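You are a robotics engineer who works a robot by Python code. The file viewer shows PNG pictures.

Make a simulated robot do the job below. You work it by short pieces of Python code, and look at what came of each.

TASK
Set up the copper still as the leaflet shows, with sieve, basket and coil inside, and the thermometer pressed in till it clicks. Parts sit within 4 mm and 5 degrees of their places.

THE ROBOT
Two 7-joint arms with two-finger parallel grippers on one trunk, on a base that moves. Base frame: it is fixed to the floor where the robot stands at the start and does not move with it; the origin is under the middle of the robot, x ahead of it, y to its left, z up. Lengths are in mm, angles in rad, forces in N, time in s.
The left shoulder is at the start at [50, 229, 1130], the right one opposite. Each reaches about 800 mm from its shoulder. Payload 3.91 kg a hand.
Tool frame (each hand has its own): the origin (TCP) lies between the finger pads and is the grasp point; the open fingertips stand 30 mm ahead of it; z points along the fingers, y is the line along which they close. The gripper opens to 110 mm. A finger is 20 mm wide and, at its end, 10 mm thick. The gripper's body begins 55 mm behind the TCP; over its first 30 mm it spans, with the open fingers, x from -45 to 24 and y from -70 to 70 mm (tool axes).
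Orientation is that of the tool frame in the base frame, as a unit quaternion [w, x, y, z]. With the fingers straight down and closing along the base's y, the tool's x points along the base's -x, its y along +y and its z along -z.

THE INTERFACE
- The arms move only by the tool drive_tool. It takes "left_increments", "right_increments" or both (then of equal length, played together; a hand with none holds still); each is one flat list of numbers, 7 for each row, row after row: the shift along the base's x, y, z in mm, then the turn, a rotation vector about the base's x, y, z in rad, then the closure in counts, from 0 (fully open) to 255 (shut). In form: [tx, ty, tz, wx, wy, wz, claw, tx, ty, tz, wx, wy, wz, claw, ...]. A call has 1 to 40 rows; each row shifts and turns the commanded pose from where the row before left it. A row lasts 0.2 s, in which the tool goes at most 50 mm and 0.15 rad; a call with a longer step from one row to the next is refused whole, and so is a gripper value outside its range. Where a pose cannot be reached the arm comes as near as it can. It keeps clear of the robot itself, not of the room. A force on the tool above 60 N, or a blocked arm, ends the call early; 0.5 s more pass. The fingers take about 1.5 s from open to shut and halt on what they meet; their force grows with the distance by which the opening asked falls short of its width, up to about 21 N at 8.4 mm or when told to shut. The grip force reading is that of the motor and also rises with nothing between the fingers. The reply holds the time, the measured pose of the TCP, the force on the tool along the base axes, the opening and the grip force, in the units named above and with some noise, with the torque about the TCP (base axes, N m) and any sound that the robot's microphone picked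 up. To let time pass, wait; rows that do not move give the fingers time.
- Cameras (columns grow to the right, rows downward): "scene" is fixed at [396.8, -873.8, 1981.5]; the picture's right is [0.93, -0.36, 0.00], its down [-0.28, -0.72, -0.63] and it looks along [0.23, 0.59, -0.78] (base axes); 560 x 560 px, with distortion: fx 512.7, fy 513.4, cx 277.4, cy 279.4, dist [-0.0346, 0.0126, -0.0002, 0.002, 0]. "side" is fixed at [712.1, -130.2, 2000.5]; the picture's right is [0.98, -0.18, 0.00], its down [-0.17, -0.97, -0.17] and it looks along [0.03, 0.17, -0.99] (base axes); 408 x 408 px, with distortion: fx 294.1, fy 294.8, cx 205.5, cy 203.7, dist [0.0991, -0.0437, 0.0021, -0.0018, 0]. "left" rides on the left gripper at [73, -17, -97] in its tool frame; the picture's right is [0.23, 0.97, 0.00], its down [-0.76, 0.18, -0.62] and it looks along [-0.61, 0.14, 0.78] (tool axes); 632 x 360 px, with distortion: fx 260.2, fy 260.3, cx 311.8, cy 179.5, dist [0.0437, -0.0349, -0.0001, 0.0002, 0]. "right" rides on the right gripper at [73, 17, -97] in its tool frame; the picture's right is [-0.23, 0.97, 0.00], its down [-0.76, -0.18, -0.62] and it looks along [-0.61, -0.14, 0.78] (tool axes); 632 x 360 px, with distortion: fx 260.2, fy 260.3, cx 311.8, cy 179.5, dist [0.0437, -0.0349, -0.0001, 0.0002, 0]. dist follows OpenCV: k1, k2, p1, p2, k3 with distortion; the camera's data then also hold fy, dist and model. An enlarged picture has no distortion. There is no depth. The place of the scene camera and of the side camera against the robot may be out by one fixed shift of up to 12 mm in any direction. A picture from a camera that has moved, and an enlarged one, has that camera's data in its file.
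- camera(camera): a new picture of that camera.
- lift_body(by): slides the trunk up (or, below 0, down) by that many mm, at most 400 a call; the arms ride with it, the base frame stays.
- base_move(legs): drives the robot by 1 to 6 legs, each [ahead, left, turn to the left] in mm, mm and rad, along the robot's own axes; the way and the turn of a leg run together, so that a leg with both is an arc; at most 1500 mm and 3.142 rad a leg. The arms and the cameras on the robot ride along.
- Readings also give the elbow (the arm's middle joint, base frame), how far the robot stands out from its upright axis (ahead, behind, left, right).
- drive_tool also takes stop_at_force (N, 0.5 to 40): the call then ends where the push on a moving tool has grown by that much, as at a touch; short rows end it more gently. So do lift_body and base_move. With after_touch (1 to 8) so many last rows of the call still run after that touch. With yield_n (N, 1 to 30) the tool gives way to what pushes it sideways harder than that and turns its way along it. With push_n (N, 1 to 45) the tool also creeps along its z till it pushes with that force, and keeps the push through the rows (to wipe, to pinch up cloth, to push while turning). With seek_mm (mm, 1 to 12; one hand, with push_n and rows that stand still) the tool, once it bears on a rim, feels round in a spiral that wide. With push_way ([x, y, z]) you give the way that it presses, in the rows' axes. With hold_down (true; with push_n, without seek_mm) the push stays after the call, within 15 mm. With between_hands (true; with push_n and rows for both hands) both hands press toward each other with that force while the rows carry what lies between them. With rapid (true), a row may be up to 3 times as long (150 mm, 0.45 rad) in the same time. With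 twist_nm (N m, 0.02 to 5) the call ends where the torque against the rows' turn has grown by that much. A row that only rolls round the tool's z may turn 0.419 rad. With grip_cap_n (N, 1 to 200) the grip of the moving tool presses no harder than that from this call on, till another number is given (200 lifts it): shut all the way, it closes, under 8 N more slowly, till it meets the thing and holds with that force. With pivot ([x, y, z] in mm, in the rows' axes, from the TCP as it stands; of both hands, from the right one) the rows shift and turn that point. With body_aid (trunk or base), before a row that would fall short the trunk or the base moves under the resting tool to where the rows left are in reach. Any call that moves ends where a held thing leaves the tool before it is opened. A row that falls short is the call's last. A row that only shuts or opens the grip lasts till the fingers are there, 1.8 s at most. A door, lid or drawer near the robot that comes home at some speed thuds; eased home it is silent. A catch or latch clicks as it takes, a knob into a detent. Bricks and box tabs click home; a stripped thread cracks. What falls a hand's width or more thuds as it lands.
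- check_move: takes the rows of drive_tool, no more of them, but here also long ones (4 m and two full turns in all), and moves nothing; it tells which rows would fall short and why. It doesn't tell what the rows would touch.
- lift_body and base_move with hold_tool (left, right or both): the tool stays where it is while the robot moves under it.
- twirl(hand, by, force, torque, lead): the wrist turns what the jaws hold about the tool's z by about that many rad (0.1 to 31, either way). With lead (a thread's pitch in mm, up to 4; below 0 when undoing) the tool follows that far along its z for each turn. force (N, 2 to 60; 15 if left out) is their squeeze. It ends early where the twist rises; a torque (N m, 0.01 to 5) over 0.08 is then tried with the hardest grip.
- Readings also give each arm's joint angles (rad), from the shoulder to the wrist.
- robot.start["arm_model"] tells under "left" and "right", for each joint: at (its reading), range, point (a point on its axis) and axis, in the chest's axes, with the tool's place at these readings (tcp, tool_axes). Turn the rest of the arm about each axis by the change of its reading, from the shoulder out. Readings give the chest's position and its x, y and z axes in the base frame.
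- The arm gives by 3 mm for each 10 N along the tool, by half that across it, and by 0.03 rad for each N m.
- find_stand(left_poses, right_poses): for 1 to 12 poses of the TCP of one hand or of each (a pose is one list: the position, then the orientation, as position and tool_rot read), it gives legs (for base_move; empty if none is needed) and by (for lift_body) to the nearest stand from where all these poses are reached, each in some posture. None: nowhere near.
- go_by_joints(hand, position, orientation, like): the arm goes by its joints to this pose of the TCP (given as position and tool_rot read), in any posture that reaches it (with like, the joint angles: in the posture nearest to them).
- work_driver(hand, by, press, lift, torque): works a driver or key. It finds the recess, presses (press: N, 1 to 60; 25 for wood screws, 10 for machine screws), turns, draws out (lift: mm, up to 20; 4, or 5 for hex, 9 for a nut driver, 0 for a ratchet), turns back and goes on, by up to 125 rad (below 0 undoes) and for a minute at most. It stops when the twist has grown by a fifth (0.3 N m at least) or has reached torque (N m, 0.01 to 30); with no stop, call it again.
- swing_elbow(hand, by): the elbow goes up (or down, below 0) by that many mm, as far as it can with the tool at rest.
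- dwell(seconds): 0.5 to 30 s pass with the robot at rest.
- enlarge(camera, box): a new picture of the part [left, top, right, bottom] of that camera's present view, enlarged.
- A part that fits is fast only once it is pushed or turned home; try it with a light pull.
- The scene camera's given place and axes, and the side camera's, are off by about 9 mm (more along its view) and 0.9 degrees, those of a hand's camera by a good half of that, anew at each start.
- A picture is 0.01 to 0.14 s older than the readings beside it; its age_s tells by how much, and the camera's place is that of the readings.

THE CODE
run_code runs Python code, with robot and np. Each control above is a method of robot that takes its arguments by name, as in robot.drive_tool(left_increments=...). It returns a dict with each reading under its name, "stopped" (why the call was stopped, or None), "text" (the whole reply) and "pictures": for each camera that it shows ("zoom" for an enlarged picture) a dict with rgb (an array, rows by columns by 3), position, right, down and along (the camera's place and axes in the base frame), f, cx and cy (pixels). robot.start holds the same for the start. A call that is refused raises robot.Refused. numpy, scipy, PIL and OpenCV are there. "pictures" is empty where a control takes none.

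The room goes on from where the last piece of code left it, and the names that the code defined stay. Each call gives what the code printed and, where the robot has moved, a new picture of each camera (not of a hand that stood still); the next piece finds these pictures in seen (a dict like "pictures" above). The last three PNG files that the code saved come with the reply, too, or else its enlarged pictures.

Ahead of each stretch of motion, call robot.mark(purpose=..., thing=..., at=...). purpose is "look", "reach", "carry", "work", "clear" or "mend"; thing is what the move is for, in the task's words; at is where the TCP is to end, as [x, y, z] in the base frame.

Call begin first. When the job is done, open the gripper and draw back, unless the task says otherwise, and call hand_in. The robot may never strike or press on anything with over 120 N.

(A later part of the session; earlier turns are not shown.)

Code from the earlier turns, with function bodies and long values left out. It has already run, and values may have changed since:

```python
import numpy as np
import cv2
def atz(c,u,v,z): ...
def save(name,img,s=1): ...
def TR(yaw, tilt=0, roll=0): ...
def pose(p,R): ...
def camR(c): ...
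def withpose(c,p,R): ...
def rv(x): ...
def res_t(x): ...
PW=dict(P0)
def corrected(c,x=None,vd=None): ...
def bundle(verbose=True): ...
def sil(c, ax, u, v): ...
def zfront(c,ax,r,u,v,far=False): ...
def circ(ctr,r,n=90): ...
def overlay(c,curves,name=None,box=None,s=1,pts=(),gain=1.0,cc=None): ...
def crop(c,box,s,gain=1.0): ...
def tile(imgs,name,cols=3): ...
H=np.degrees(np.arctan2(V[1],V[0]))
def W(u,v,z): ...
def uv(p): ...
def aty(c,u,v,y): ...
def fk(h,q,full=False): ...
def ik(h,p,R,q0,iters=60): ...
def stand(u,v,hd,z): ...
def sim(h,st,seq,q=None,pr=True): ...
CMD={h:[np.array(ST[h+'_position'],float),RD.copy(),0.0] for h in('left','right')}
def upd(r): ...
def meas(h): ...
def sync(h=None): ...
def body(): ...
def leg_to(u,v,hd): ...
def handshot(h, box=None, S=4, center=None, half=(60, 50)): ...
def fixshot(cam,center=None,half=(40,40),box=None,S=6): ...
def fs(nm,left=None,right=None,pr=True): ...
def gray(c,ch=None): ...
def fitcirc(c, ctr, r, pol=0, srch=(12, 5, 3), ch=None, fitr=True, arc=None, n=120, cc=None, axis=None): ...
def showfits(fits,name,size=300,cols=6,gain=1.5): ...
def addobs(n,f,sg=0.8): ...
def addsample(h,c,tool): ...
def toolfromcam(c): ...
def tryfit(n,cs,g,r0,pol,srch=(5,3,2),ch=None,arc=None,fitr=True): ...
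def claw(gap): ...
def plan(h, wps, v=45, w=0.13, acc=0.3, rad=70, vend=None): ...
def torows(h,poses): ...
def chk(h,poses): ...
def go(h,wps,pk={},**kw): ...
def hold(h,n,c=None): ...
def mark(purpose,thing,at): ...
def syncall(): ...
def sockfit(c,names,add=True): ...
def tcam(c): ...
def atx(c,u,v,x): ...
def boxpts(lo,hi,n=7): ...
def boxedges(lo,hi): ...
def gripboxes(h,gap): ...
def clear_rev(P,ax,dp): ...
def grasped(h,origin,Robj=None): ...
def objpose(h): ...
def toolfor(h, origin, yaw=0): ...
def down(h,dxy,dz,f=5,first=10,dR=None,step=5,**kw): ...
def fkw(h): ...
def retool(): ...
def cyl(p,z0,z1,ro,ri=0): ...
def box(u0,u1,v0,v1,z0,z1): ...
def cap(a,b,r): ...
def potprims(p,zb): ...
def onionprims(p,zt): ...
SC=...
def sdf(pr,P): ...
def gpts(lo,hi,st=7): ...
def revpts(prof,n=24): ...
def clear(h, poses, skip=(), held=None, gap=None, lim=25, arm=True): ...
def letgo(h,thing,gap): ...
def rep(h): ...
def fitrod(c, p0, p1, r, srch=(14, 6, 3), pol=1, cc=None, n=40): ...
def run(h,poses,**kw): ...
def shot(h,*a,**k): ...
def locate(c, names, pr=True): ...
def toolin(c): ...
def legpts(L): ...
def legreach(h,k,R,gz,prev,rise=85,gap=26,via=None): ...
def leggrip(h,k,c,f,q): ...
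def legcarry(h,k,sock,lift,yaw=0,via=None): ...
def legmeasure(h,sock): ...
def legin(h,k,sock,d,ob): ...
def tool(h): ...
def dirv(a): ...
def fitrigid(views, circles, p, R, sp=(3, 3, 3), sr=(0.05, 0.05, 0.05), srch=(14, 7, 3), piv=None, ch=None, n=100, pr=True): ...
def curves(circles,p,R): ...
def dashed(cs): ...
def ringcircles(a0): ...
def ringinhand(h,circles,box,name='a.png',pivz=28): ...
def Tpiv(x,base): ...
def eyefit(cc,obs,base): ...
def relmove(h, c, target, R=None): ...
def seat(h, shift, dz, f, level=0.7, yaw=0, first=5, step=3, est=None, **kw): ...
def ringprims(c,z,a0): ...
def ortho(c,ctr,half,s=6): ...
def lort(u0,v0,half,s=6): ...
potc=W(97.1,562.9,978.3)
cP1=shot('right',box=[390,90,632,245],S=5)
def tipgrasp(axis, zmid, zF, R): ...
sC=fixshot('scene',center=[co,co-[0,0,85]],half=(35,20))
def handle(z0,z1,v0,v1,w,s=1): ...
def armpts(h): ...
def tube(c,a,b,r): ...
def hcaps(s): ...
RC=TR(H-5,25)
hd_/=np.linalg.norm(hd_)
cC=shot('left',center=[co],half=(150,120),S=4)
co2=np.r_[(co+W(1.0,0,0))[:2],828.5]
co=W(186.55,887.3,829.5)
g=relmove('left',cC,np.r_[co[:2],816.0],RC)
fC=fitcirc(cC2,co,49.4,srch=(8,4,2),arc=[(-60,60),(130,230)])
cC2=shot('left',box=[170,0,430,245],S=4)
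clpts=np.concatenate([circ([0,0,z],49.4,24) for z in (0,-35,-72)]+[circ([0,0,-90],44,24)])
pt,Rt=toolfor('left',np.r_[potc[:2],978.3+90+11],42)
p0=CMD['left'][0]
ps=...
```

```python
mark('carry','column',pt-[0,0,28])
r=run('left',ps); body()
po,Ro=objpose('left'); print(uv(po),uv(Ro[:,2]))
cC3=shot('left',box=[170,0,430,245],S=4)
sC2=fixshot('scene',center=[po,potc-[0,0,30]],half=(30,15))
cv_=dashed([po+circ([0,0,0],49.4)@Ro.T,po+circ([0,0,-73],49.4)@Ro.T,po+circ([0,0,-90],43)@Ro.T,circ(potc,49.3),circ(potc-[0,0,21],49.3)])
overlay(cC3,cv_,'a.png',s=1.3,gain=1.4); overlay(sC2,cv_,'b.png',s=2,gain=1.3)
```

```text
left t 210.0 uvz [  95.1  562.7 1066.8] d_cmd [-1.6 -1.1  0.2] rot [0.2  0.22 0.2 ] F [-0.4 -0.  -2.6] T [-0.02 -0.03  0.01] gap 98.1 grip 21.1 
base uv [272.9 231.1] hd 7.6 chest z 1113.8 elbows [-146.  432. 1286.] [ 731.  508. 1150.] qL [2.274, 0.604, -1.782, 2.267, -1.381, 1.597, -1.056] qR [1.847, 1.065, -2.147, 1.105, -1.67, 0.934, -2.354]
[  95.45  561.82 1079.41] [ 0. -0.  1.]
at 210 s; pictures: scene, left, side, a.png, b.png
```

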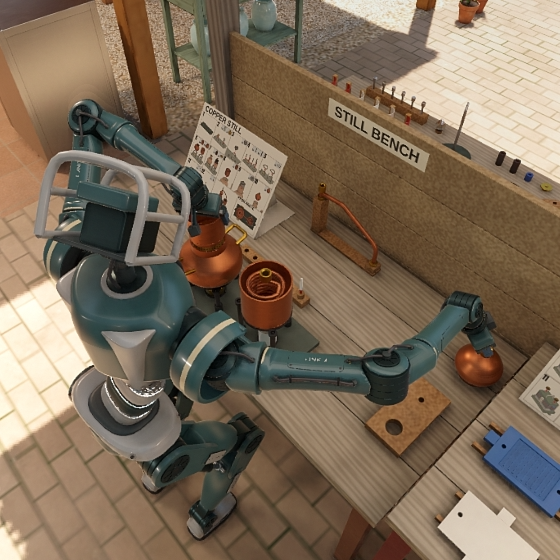

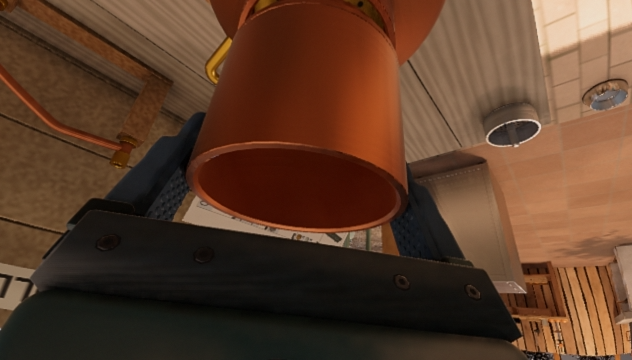

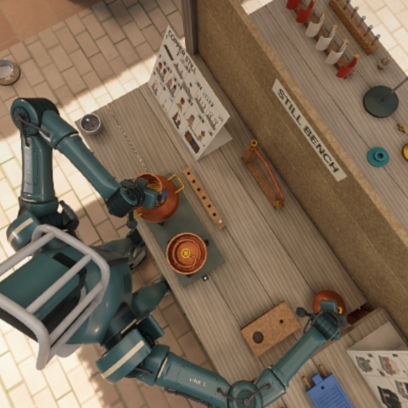

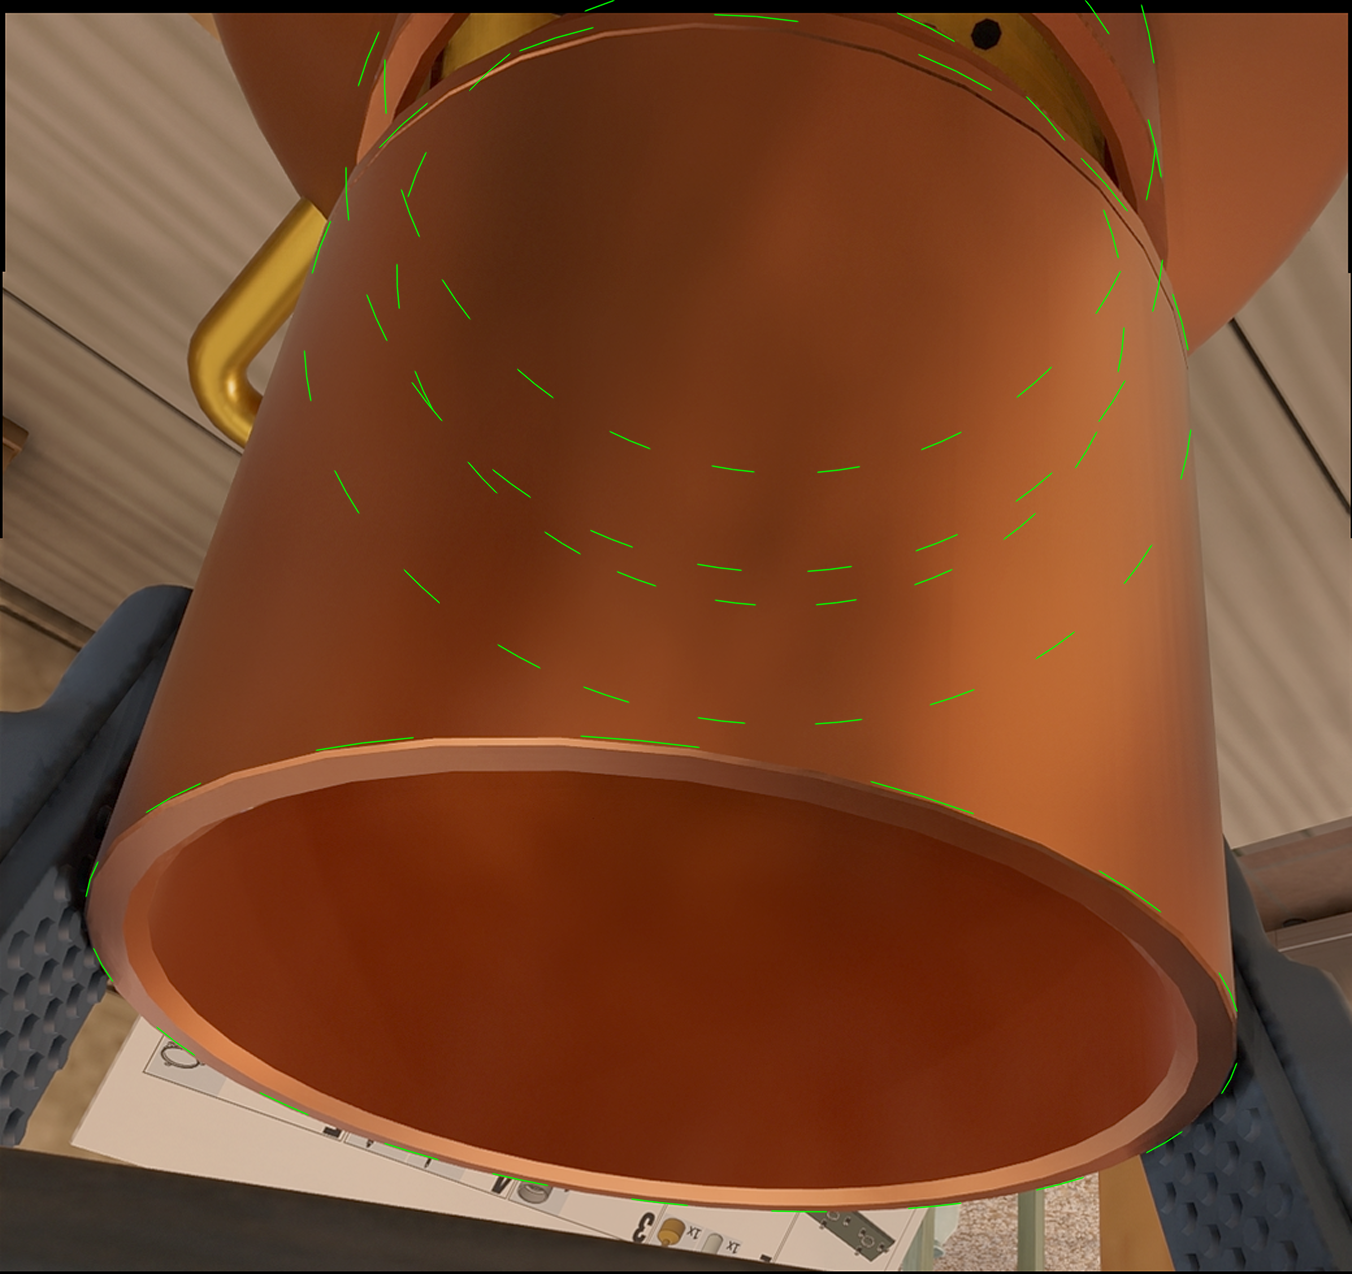

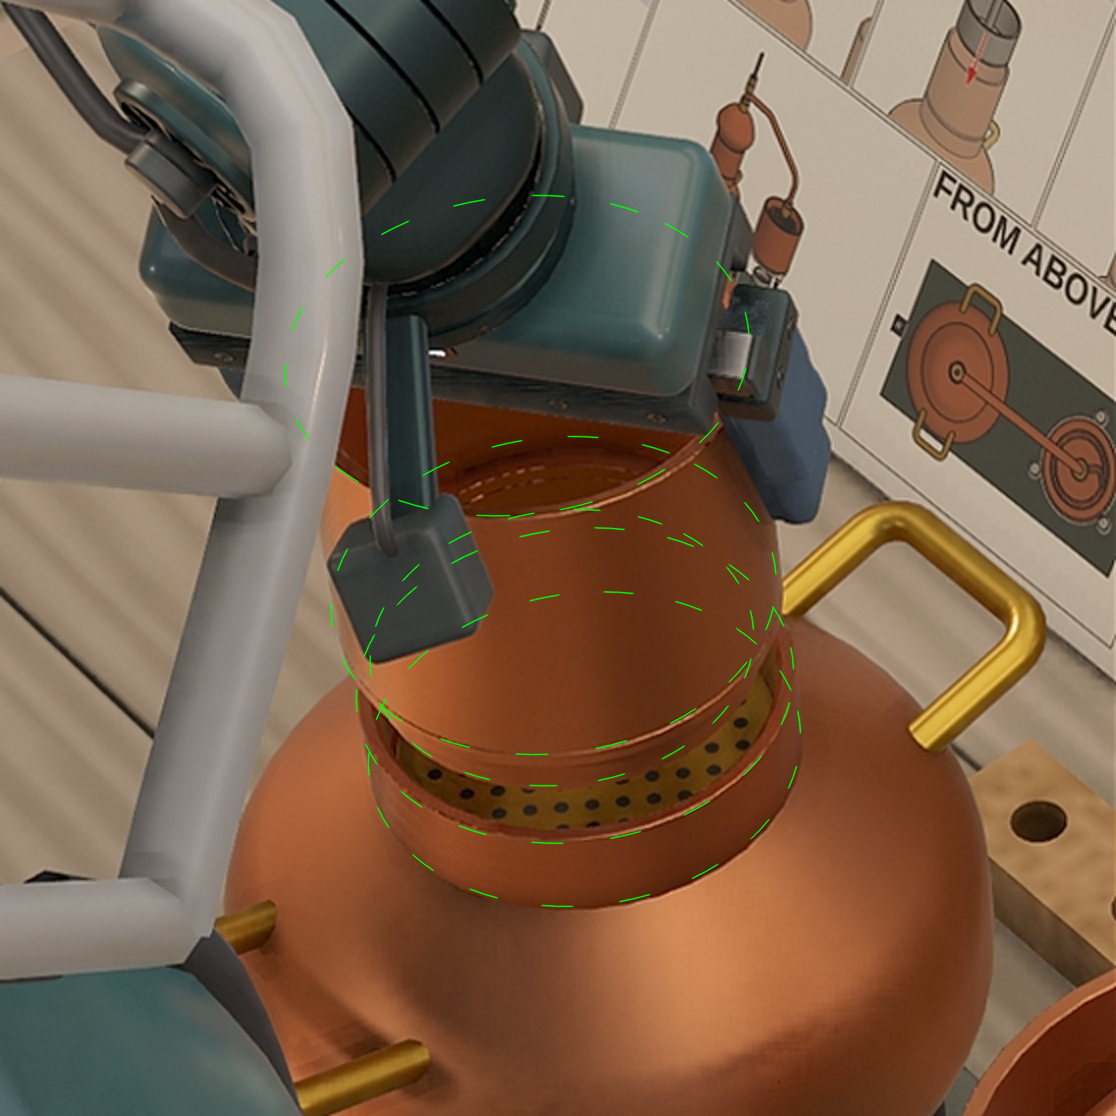

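```python
r=seat('left',W(0.9,0.5,0),36,f=6,step=4,first=6,level=0.5)
po,Ro=objpose('left'); print(uv(po),uv(Ro[:,2]))
sC3=fixshot('scene',center=[po,potc-[0,0,30]],half=(30,15)); save('b.png',cv2.resize(sC3['rgb'],None,fx=2,fy=2))
```

```text
left t 212.3 uvz [  96.4  564.1 1041.1] d_cmd [-1.2 -0.1 10.5] rot [0.15 0.27 0.16] F [ 0.6  0.2 -2.6] T [0.02 0.   0.  ] gap 98.1 grip 21.2 STOP
    stopped in row 9 (left hand): the force on the tool changed by as much as was asked
[  96.68  563.05 1053.8 ] [ 0. -0.  1.]
at 212 s; pictures: scene, left, side, b.png
```

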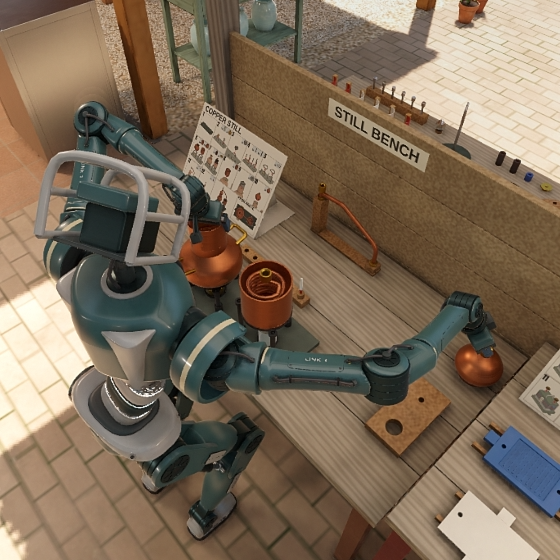

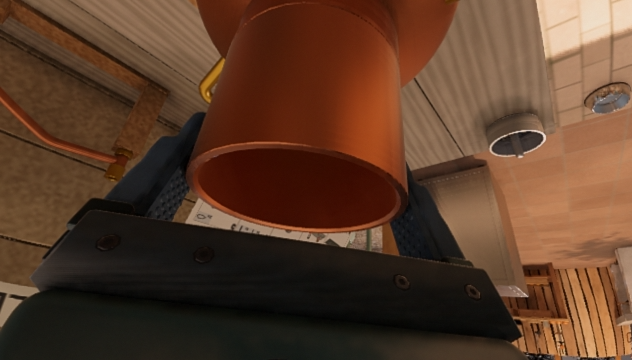

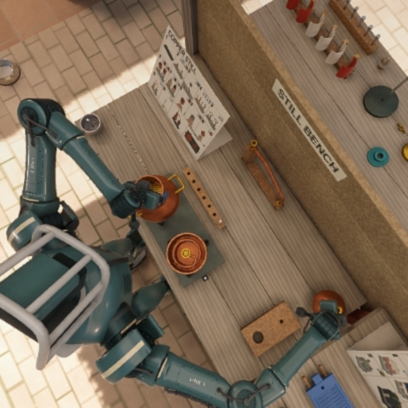

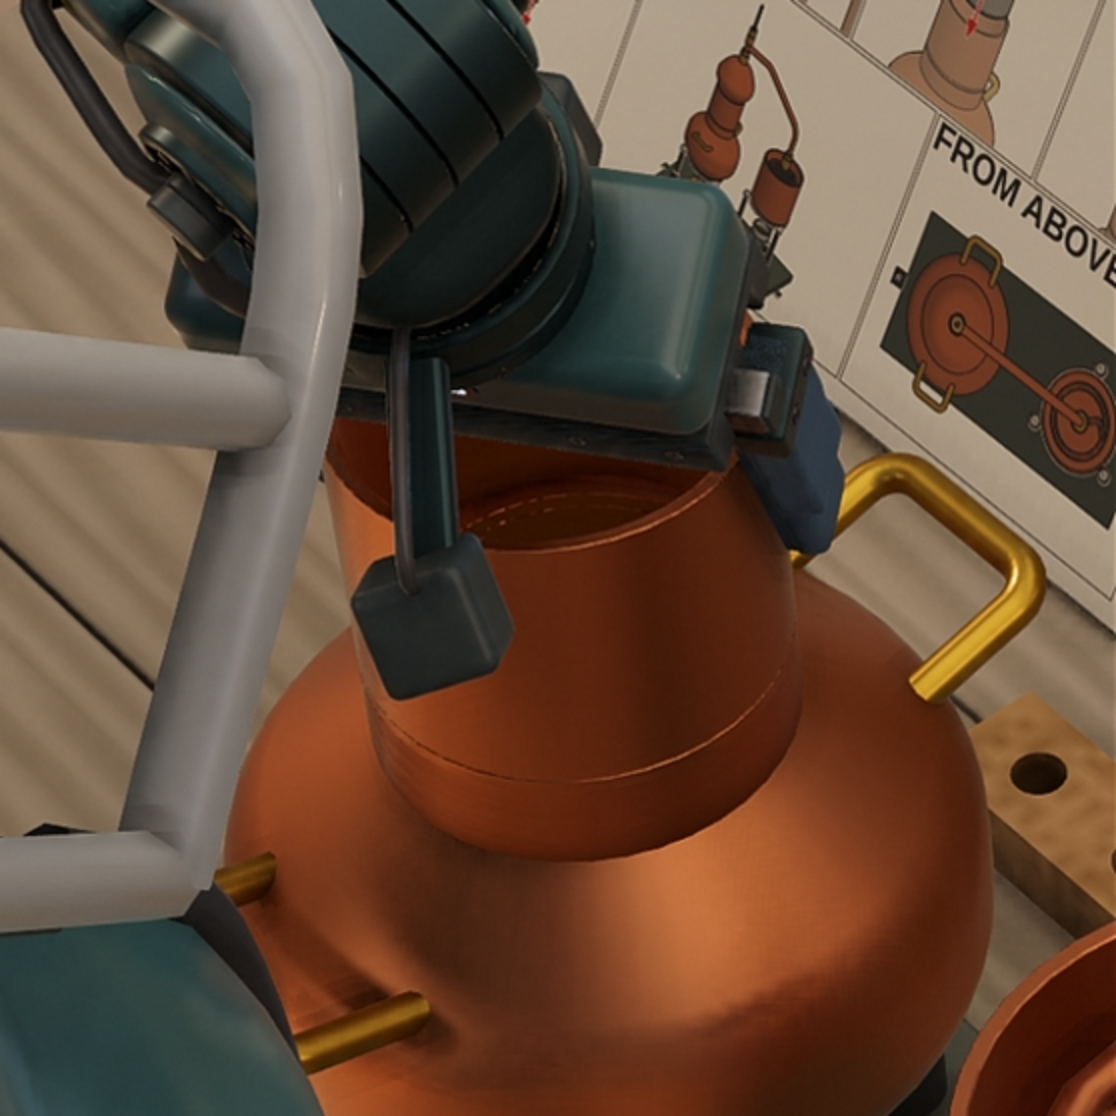

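```python
r=letgo('left','column',110)
colp=W(97.1,563.1,1053.8); SC['col']=[cyl(colp,978,1053.8,49.4,45)]
bp=PW['bpost']; print(uv(bp))
RB=TR(H+66); preB=np.r_[bp[:2],858]
p0,R0,_=CMD['left']
psB=plan('left',[(p0+[0,0,70],R0,0,26),(W(-40,545,1110),None,0,60),(W(-330,495,985),None,None,110),(preB,RB,claw(34))])
clear('left',psB); print(chk('left',psB+[(np.r_[bp[:2],815],RB,claw(30))]))
```

```text
left t 213.3 uvz [  96.4  564.2 1041.1] d_cmd [-1.3 -0.   0. ] rot [0.15 0.27 0.16] F [-0.2  0.7 -1. ] T [ 0.01 -0.    0.01] gap 109.9 grip 0.2 
[-366.97  485.28  806.99]
clear: fing-col 5.5@0.0, fing-basket 24.6@1.0
   rows 17 q end [ 2.07  1.66 -2.23  1.5  -1.6   1.41 -2.27] q7 -2.27 -1.04 elbow [-267.  206. 1097.]
every row is in reach
at 213 s; pictures: scene, left, side
```

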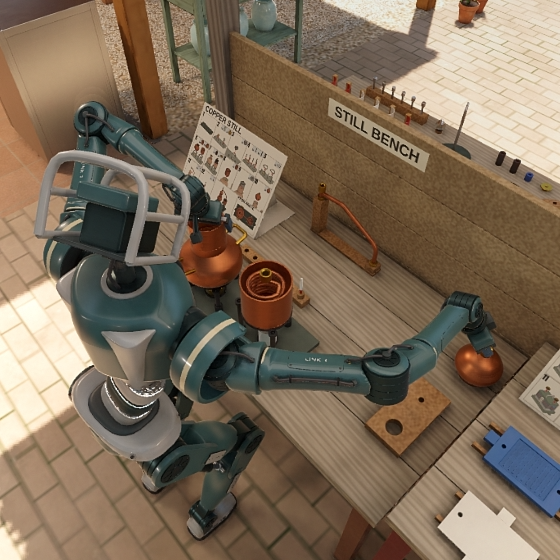

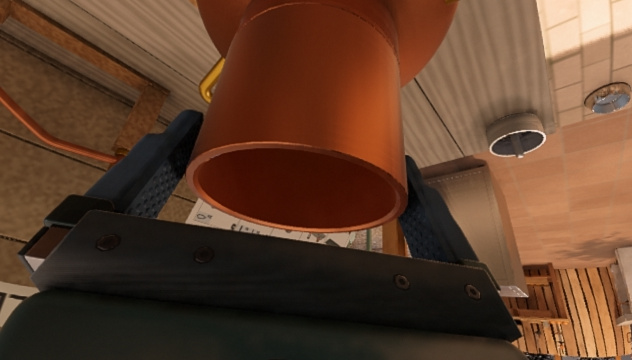

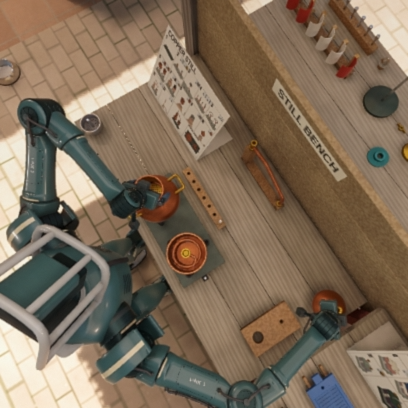

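```python
psB=plan('left',[(p0+[0,0,82],R0,0,26),(W(-50,545,1115),None,0,60),(W(-330,495,985),None,None,110),(preB,RB,claw(34))])
print([tuple(uv(x[0]).round()) for x in psB[:5]])
mark('reach','basket',np.r_[bp[:2],815])
r=run('left',psB)
cB1=shot('left',center=[bp,bp-[0,0,68]],half=(90,70),S=4)
overlay(cB1,dashed([circ(bp,5),circ(np.r_[bp[:2],780],43),circ(np.r_[bp[:2],739.5],43)]),'a.png',s=1.5,gain=1.3)
tB=fixshot('side',center=[colp],half=(30,30)); sB=fixshot('scene',center=[colp,potc],half=(35,25))
cv_=dashed([circ(colp,49.4),circ(colp,46.5)])
tile([overlay(tB,cv_,None,s=2,gain=1.3),overlay(sB,cv_,None,s=1.5,gain=1.3)],'b.png',2)
```

```text
[(np.float64(98.0), np.float64(564.0), np.float64(1055.0)), (np.float64(98.0), np.float64(564.0), np.float64(1081.0)), (np.float64(88.0), np.float64(563.0), np.float64(1118.0)), (np.float64(45.0), np.float64(557.0), np.float64(1120.0)), (np.float64(0.0), np.float64(552.0), np.float64(1118.0))]
left t 217.5 uvz [-368.4  484.2  858.4] d_cmd [-1.5 -1.1  0.4] rot [ 0.02  0.26 -0.17] F [-0.2  0.2 -0.9] T [ 0.01 -0.01  0.04] gap 34.8 grip 0.0
at 218 s; pictures: scene, left, side, a.png, b.png
```

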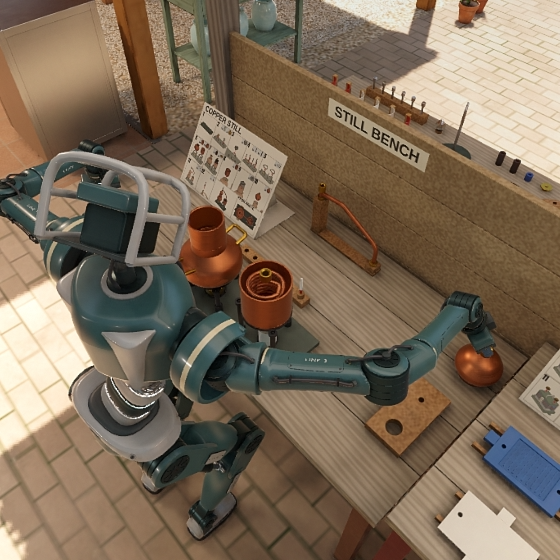

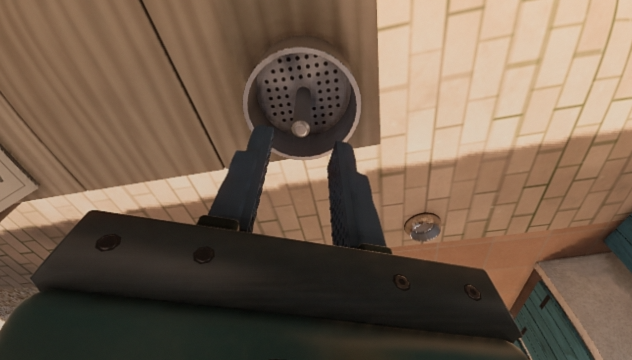

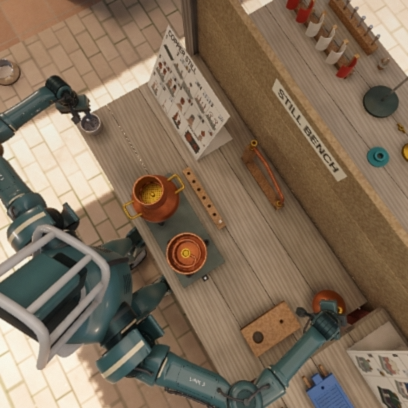

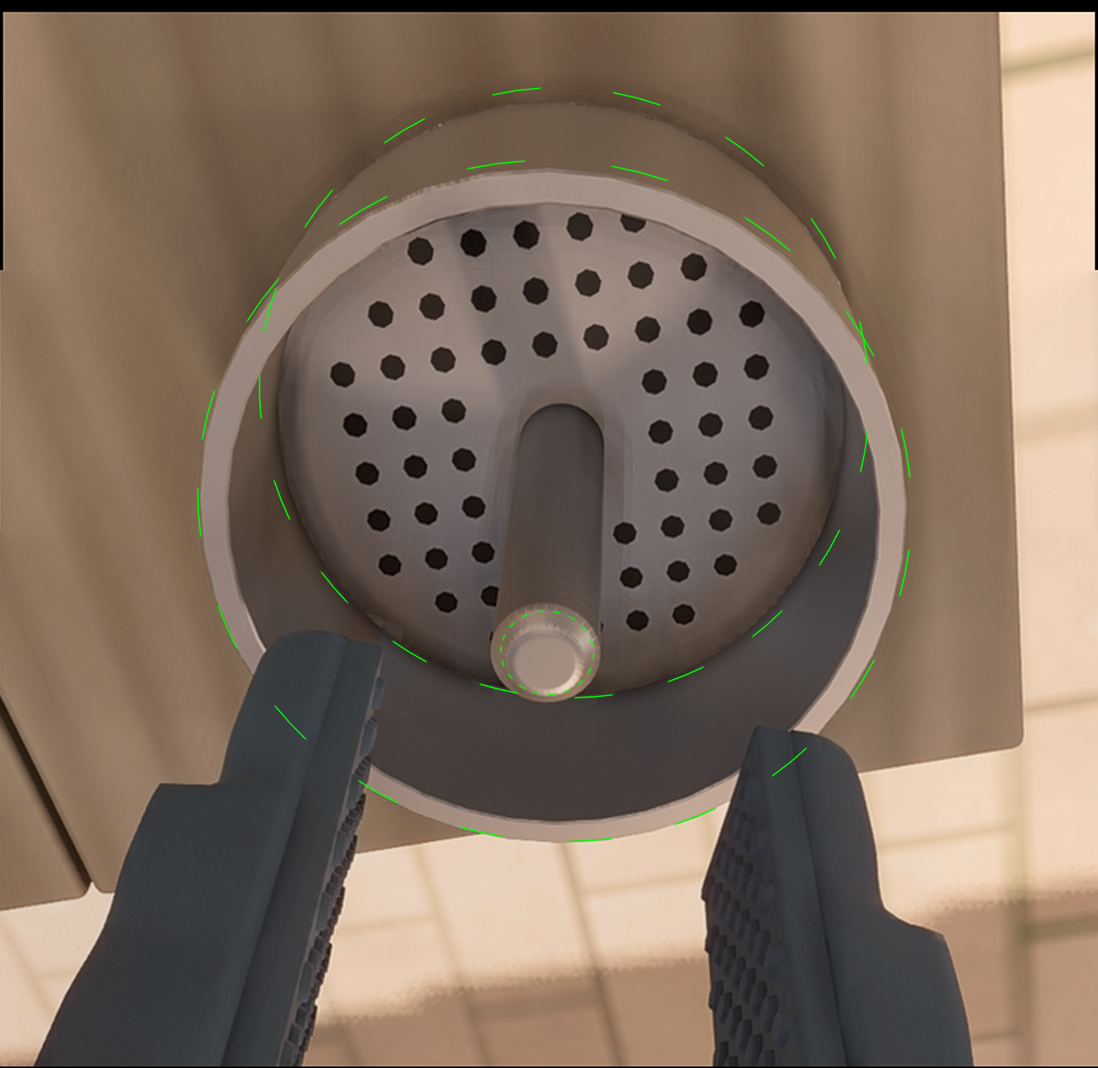

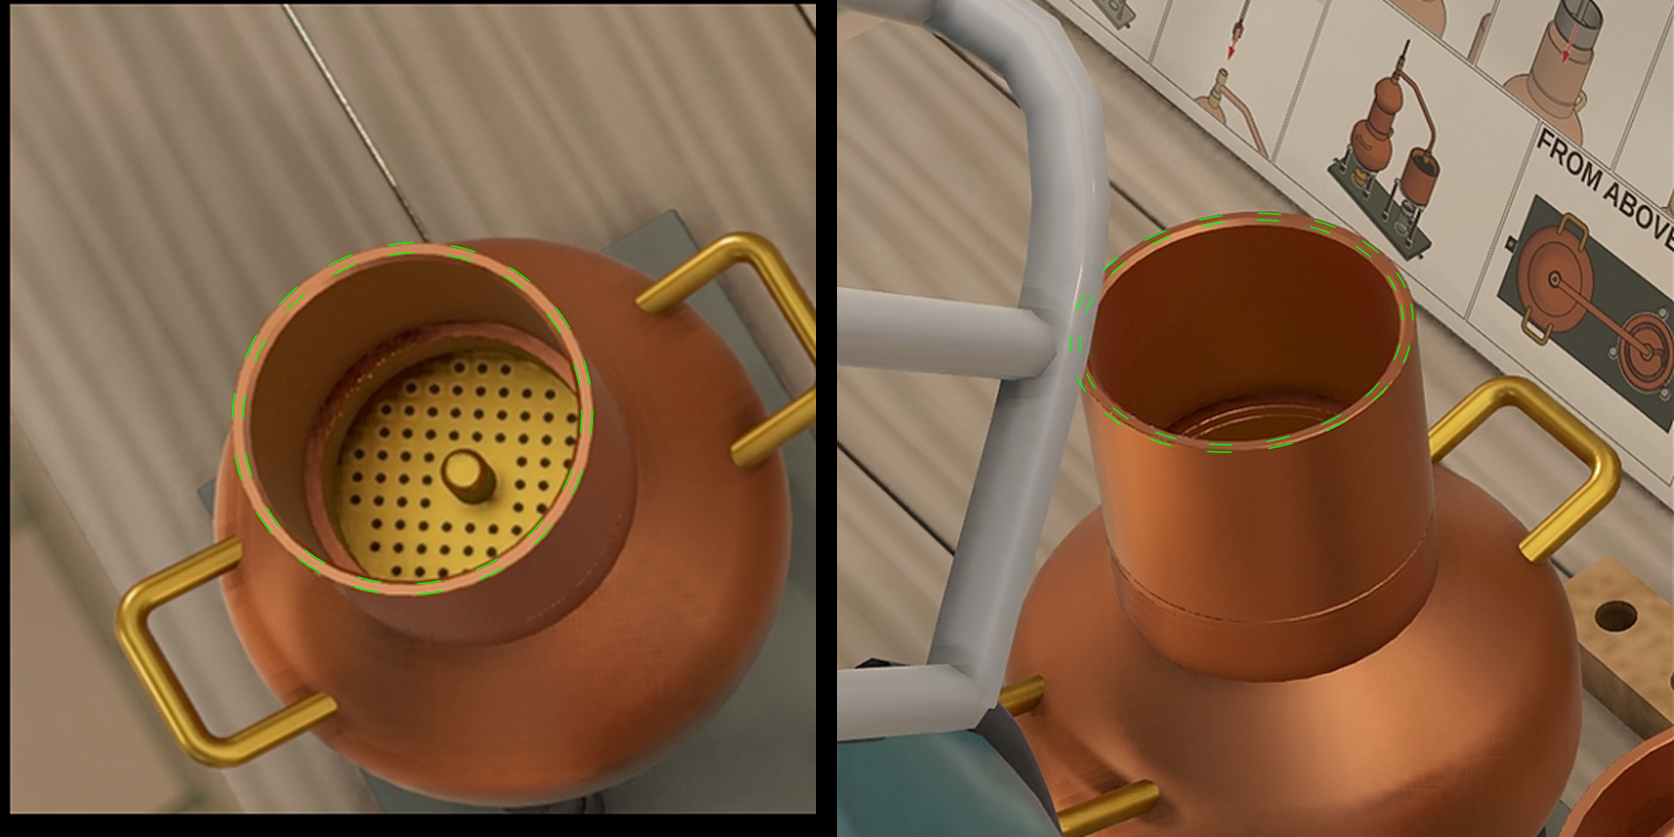

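```python
for c in (tB,sB):
    f=fitcirc(c,colp,49.4,srch=(4,2)); print('col',uv(f['P']),round(f['r'],1),f['inl'])
fb=fitcirc(cB1,np.r_[bp[:2],780],42.5,srch=(10,5,2),arc=[(-100,100),(160,200)]); print('rim',uv(fb['P']),fb['r'],fb['inl'])
fb2=fitcirc(cB1,np.r_[bp[:2],780],39,pol=1,srch=(8,4,2),arc=[(-100,100),(160,200)]); print('rim in',uv(fb2['P']),fb2['r'],fb2['inl'])
print('post',uv(atz(corrected(cB1),545/1.5,662/1.5,807)),uv(atz(corrected(cB1),561/1.5,445/1.5,742)))
bq=np.r_[fb['P'][:2],807]
g=relmove('left',cB1,np.r_[bq[:2],813.0],RB)
ps=plan('left',[(g[0],g[1],claw(26))],v=25); ps.append((g[0],g[1],255))
mark('reach','basket',g[0])
r=run('left',ps)
cB2=shot('left',box=[195,20,415,230],S=4)
fb3=fitcirc(cB2,fb['P'],fb['r'],srch=(10,5,2),arc=[(-80,80)]); print('rim',uv(fb3['P']),fb3['r'],fb3['inl'])
overlay(cB2,dashed([circ(bq,4),circ(fb3['P'],fb3['r']),circ(np.r_[bq[:2],739.5],41)]),'a.png',s=1.4,gain=1.3)
```

```text
col [  97.46  563.09 1053.8 ] 49.3 1.0
col [  97.09  564.06 1053.8 ] 49.5 0.75
rim [-367.55  485.62  780.  ] 42.52428632747431 0.7848101265822784
rim in [-367.37  485.48  780.  ] 39.31193565282383 0.9493670886075949
post [-368.02  485.68  807.  ] [-368.27  485.94  742.  ]
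left t 219.3 uvz [-367.1  485.6  812.7] d_cmd [-1.1 -0.9 -0. ] rot [0.13 0.01 0.05] F [ 0.7 -0.8  0.3] T [-0.07 -0.06 -0.01] gap 11.4 grip 20.7 
rim [-367.28  485.84  780.  ] 42.342120392190374 0.8867924528301887
at 219 s; pictures: scene, left, side, a.png
```

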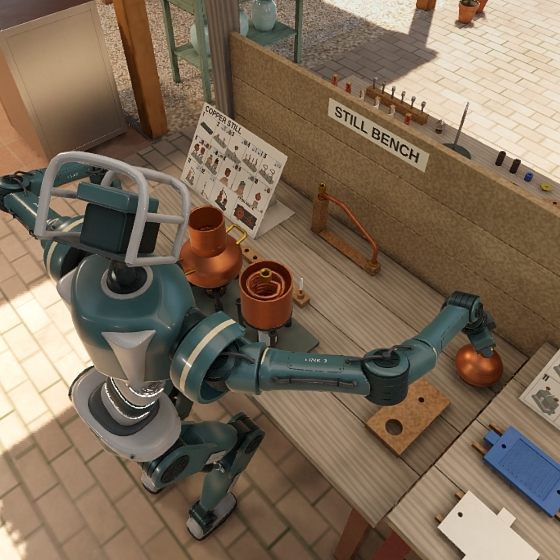

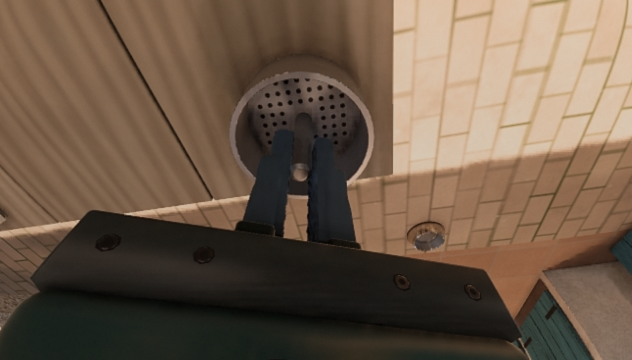

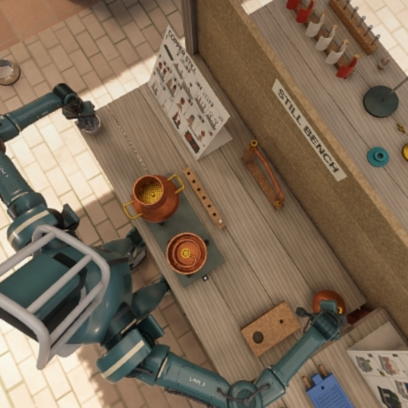

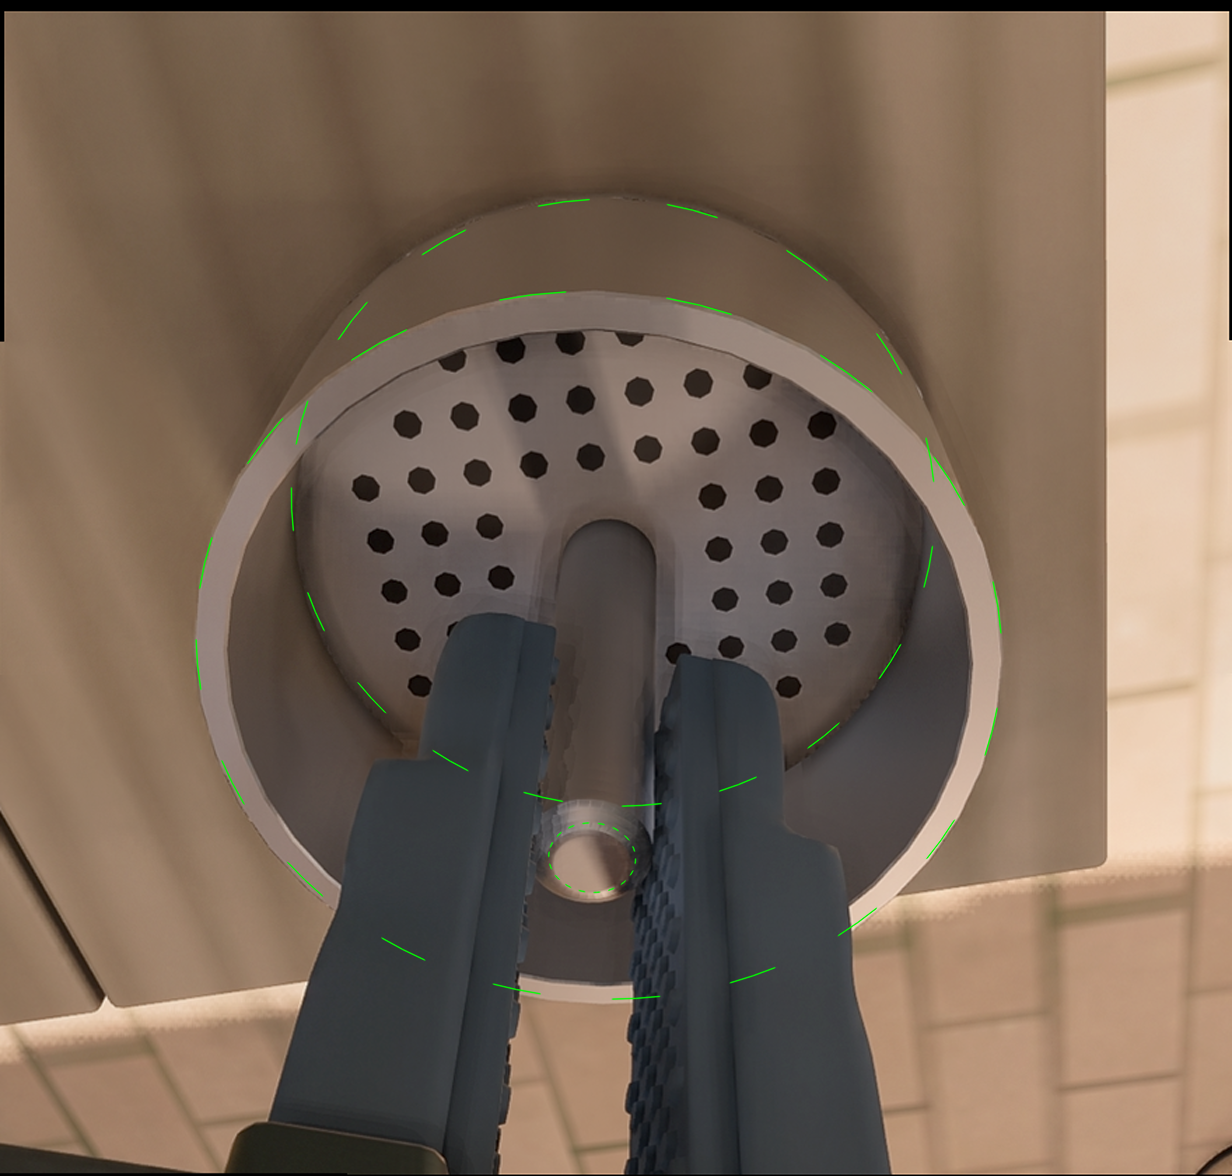

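```python
grasped('left',fb3['P']); SC.pop('basket',None)
colp=W(97.25,563.4,1053.8)
bpts=np.concatenate([circ([0,0,z],42.4,24) for z in (0,-20,-40.5)])
pt,Rt=toolfor('left',colp+[0,0,40.5+11],-40)
p0,R0,_=CMD['left']
ps=plan('left',[(p0+[0,0,70],R0,None,55),(W(-150,520,1150),None,None,140),(pt+[0,0,32],Rt,None,26),(pt,Rt,None)])
clear('left',ps,held=bpts,gap=12)
mark('carry','basket',pt-[0,0,81])
r=run('left',ps); body()
po,Ro=objpose('left'); print(uv(po),uv(Ro[:,2]))
cB3=shot('left',box=[195,0,415,230],S=4)
sB2=fixshot('scene',center=[po,colp-[0,0,30]],half=(30,15))
cv_=dashed([po+circ([0,0,0],42.4)@Ro.T,po+circ([0,0,-40.5],42)@Ro.T,circ(colp,49.4),circ(colp,46.5)])
overlay(cB3,cv_,'a.png',s=1.4,gain=1.4); overlay(sB2,cv_,'b.png',s=2,gain=1.3)
f=fitcirc(cB3,colp,49.4,srch=(10,5,2),arc=[(-65,65)],fitr=False); print('col',uv(f['P']),f['r'],f['inl'])
f=fitcirc(cB3,po,42.35,srch=(6,3,2),arc=[(-80,80)],fitr=False); print('bask',uv(f['P']),f['r'],f['inl'])
```

```text
in tool [-0.11  0.   32.74]
clear: held-col 11.2@1.0, held-table 12.0@0.0
   rows 18 q end [ 2.46  0.65 -1.9   1.92 -0.84  1.58 -1.66] q7 -2.27 -1.66 elbow [-152.  395. 1310.]
left t 223.4 uvz [  98.   562.6 1138. ] d_cmd [ 0.8 -0.7 -0. ] rot [ 0.04  0.18 -0.06] F [-0.9  0.  -0.7] T [-0.01  0.01 -0.01] gap 11.3 grip 20.9 
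base uv [272.9 231.1] hd 7.6 chest z 1115.0 elbows [-161.  411. 1288.] [ 734.  507. 1149.] qL [2.34, 0.674, -1.751, 1.925, -0.906, 1.662, -1.592] qR [1.847, 1.065, -2.147, 1.105, -1.67, 0.934, -2.354]
[  97.42  562.74 1105.3 ] [ 0. -0.  1.]
col [  98.05  564.56 1053.8 ] 49.40000274520615 0.6976744186046512
bask [  97.55  563.15 1105.3 ] 42.3500031098108 0.5094339622641509
at 223 s; pictures: scene, left, side, a.png, b.png
```

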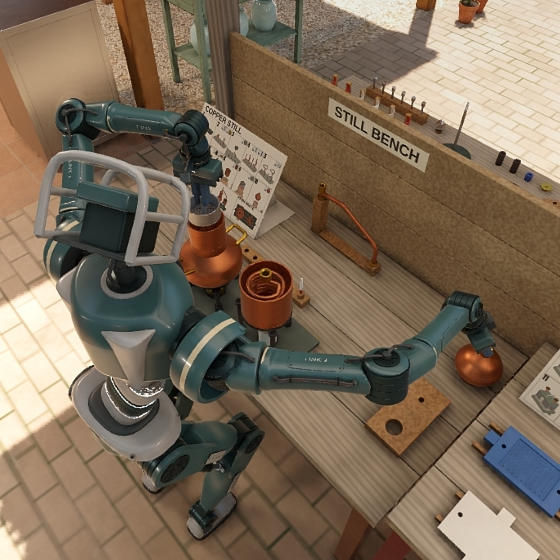

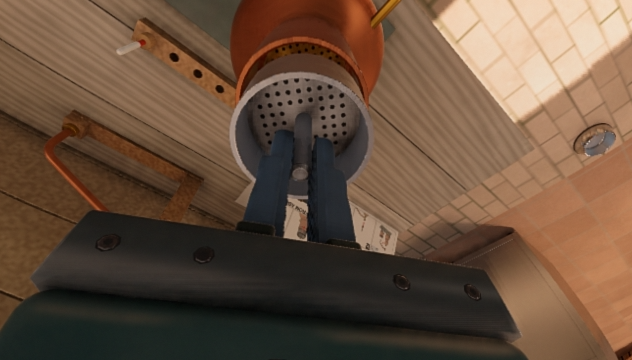

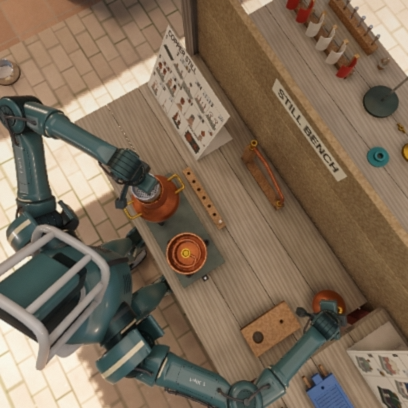

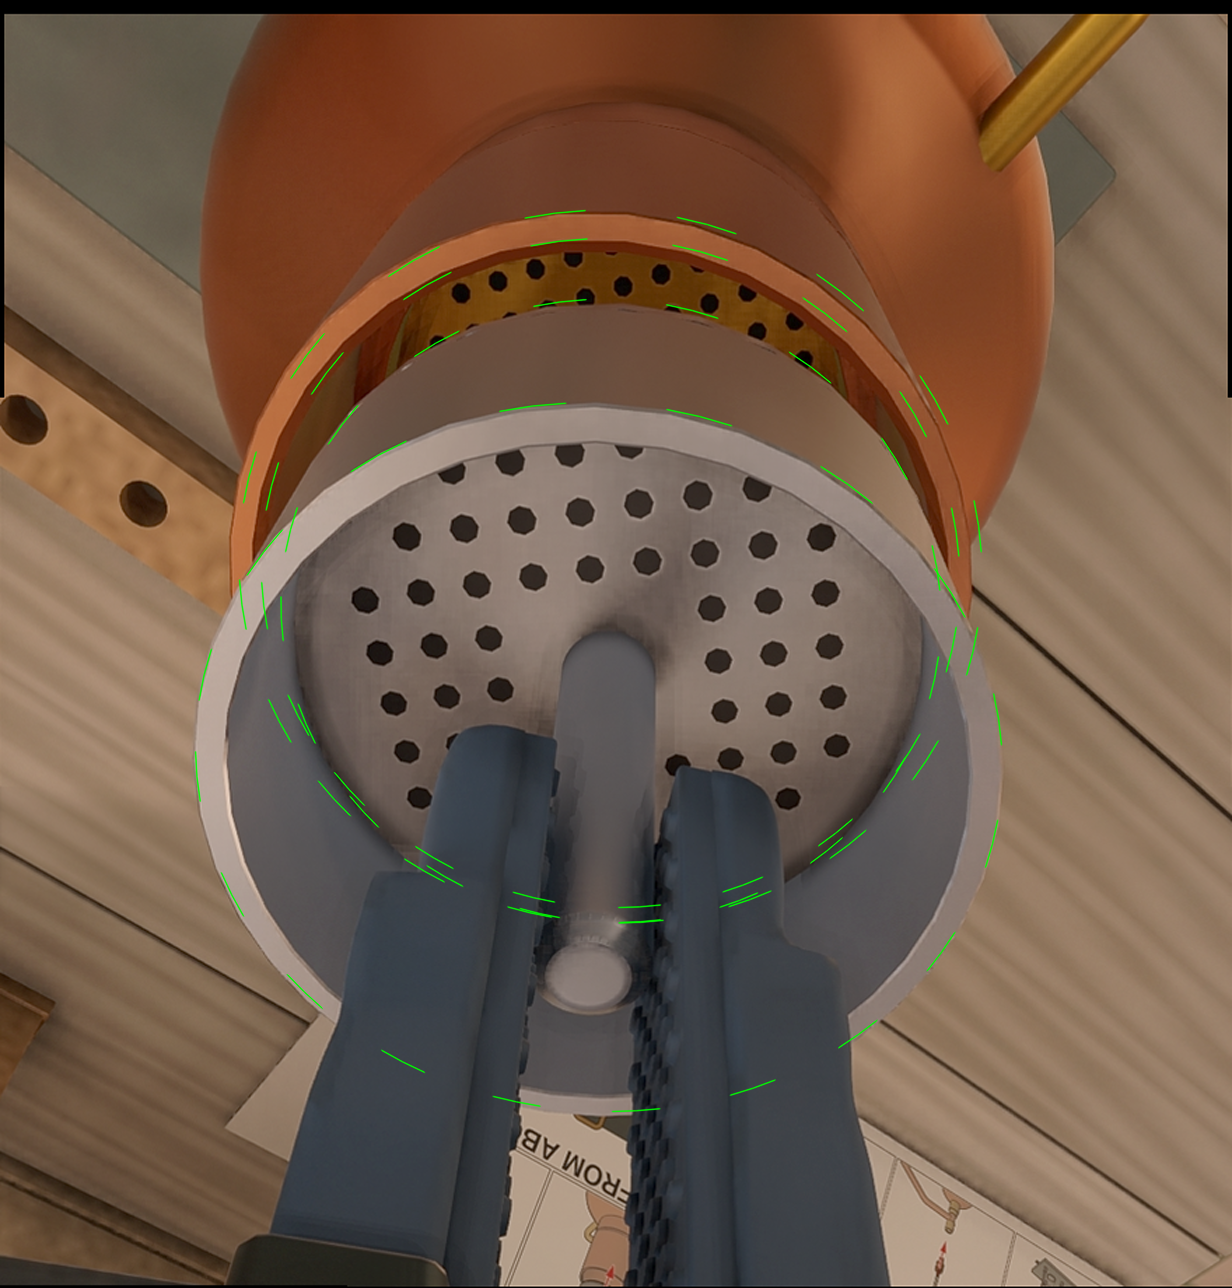

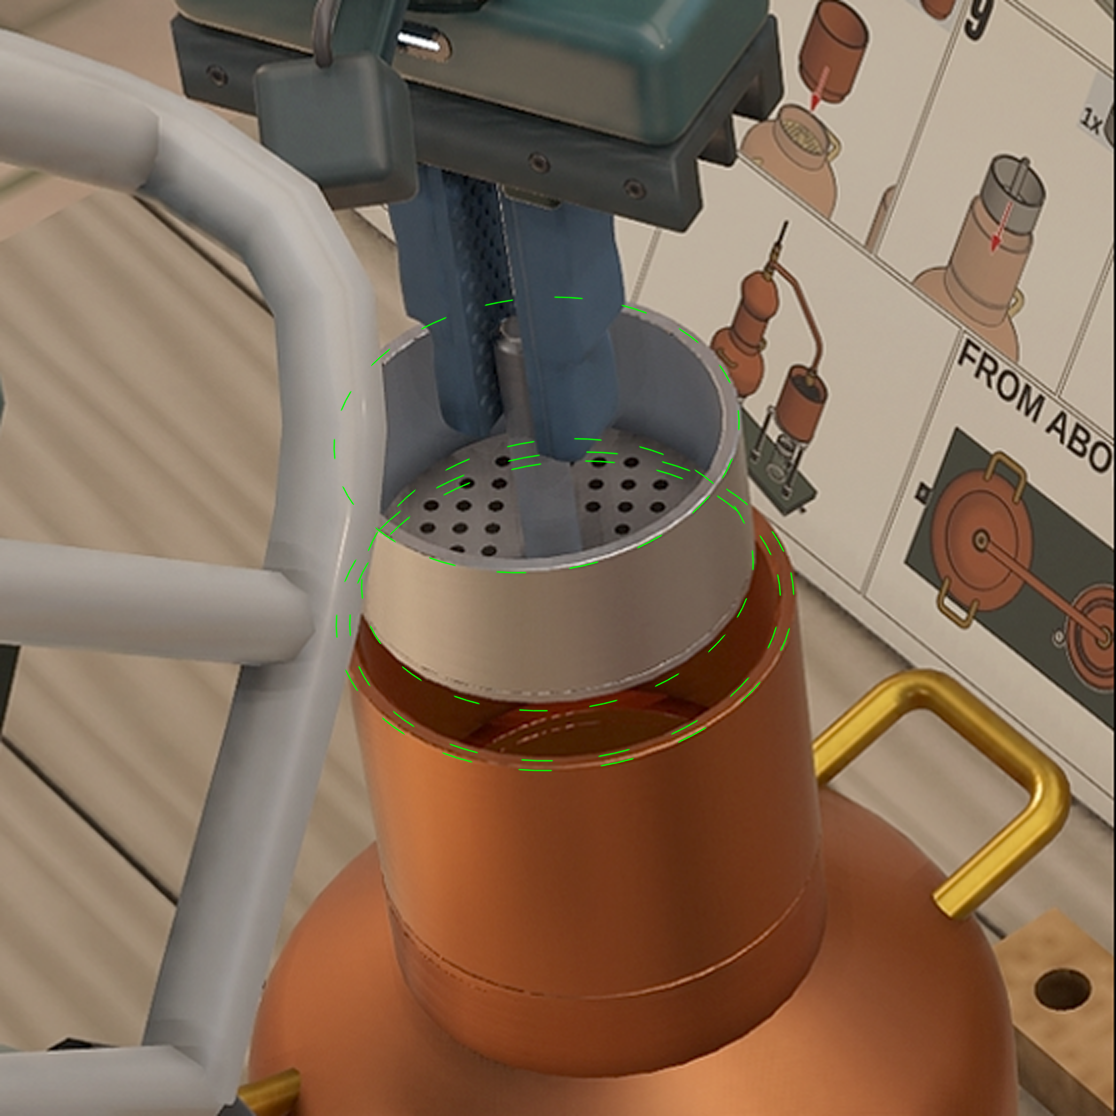

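```python
r=seat('left',W(0.2,1.0,0),91,f=4,step=5,first=8,level=0.5)
po,Ro=objpose('left'); print(uv(po),uv(Ro[:,2]))
```

```text
left t 227.8 uvz [  96.1  564.2 1055.9] d_cmd [-1.3 -0.1  8.9] rot [ 0.07  0.28 -0.06] F [-0.7 -0.1  1.3] T [ 0.01 -0.01  0.  ] gap 11.3 grip 20.6 STOP
    stopped in row 19 (left hand): the force on the tool changed by as much as was asked
[  96.13  564.21 1023.17] [ 0. -0.  1.]
at 228 s; pictures: scene, left, side
```

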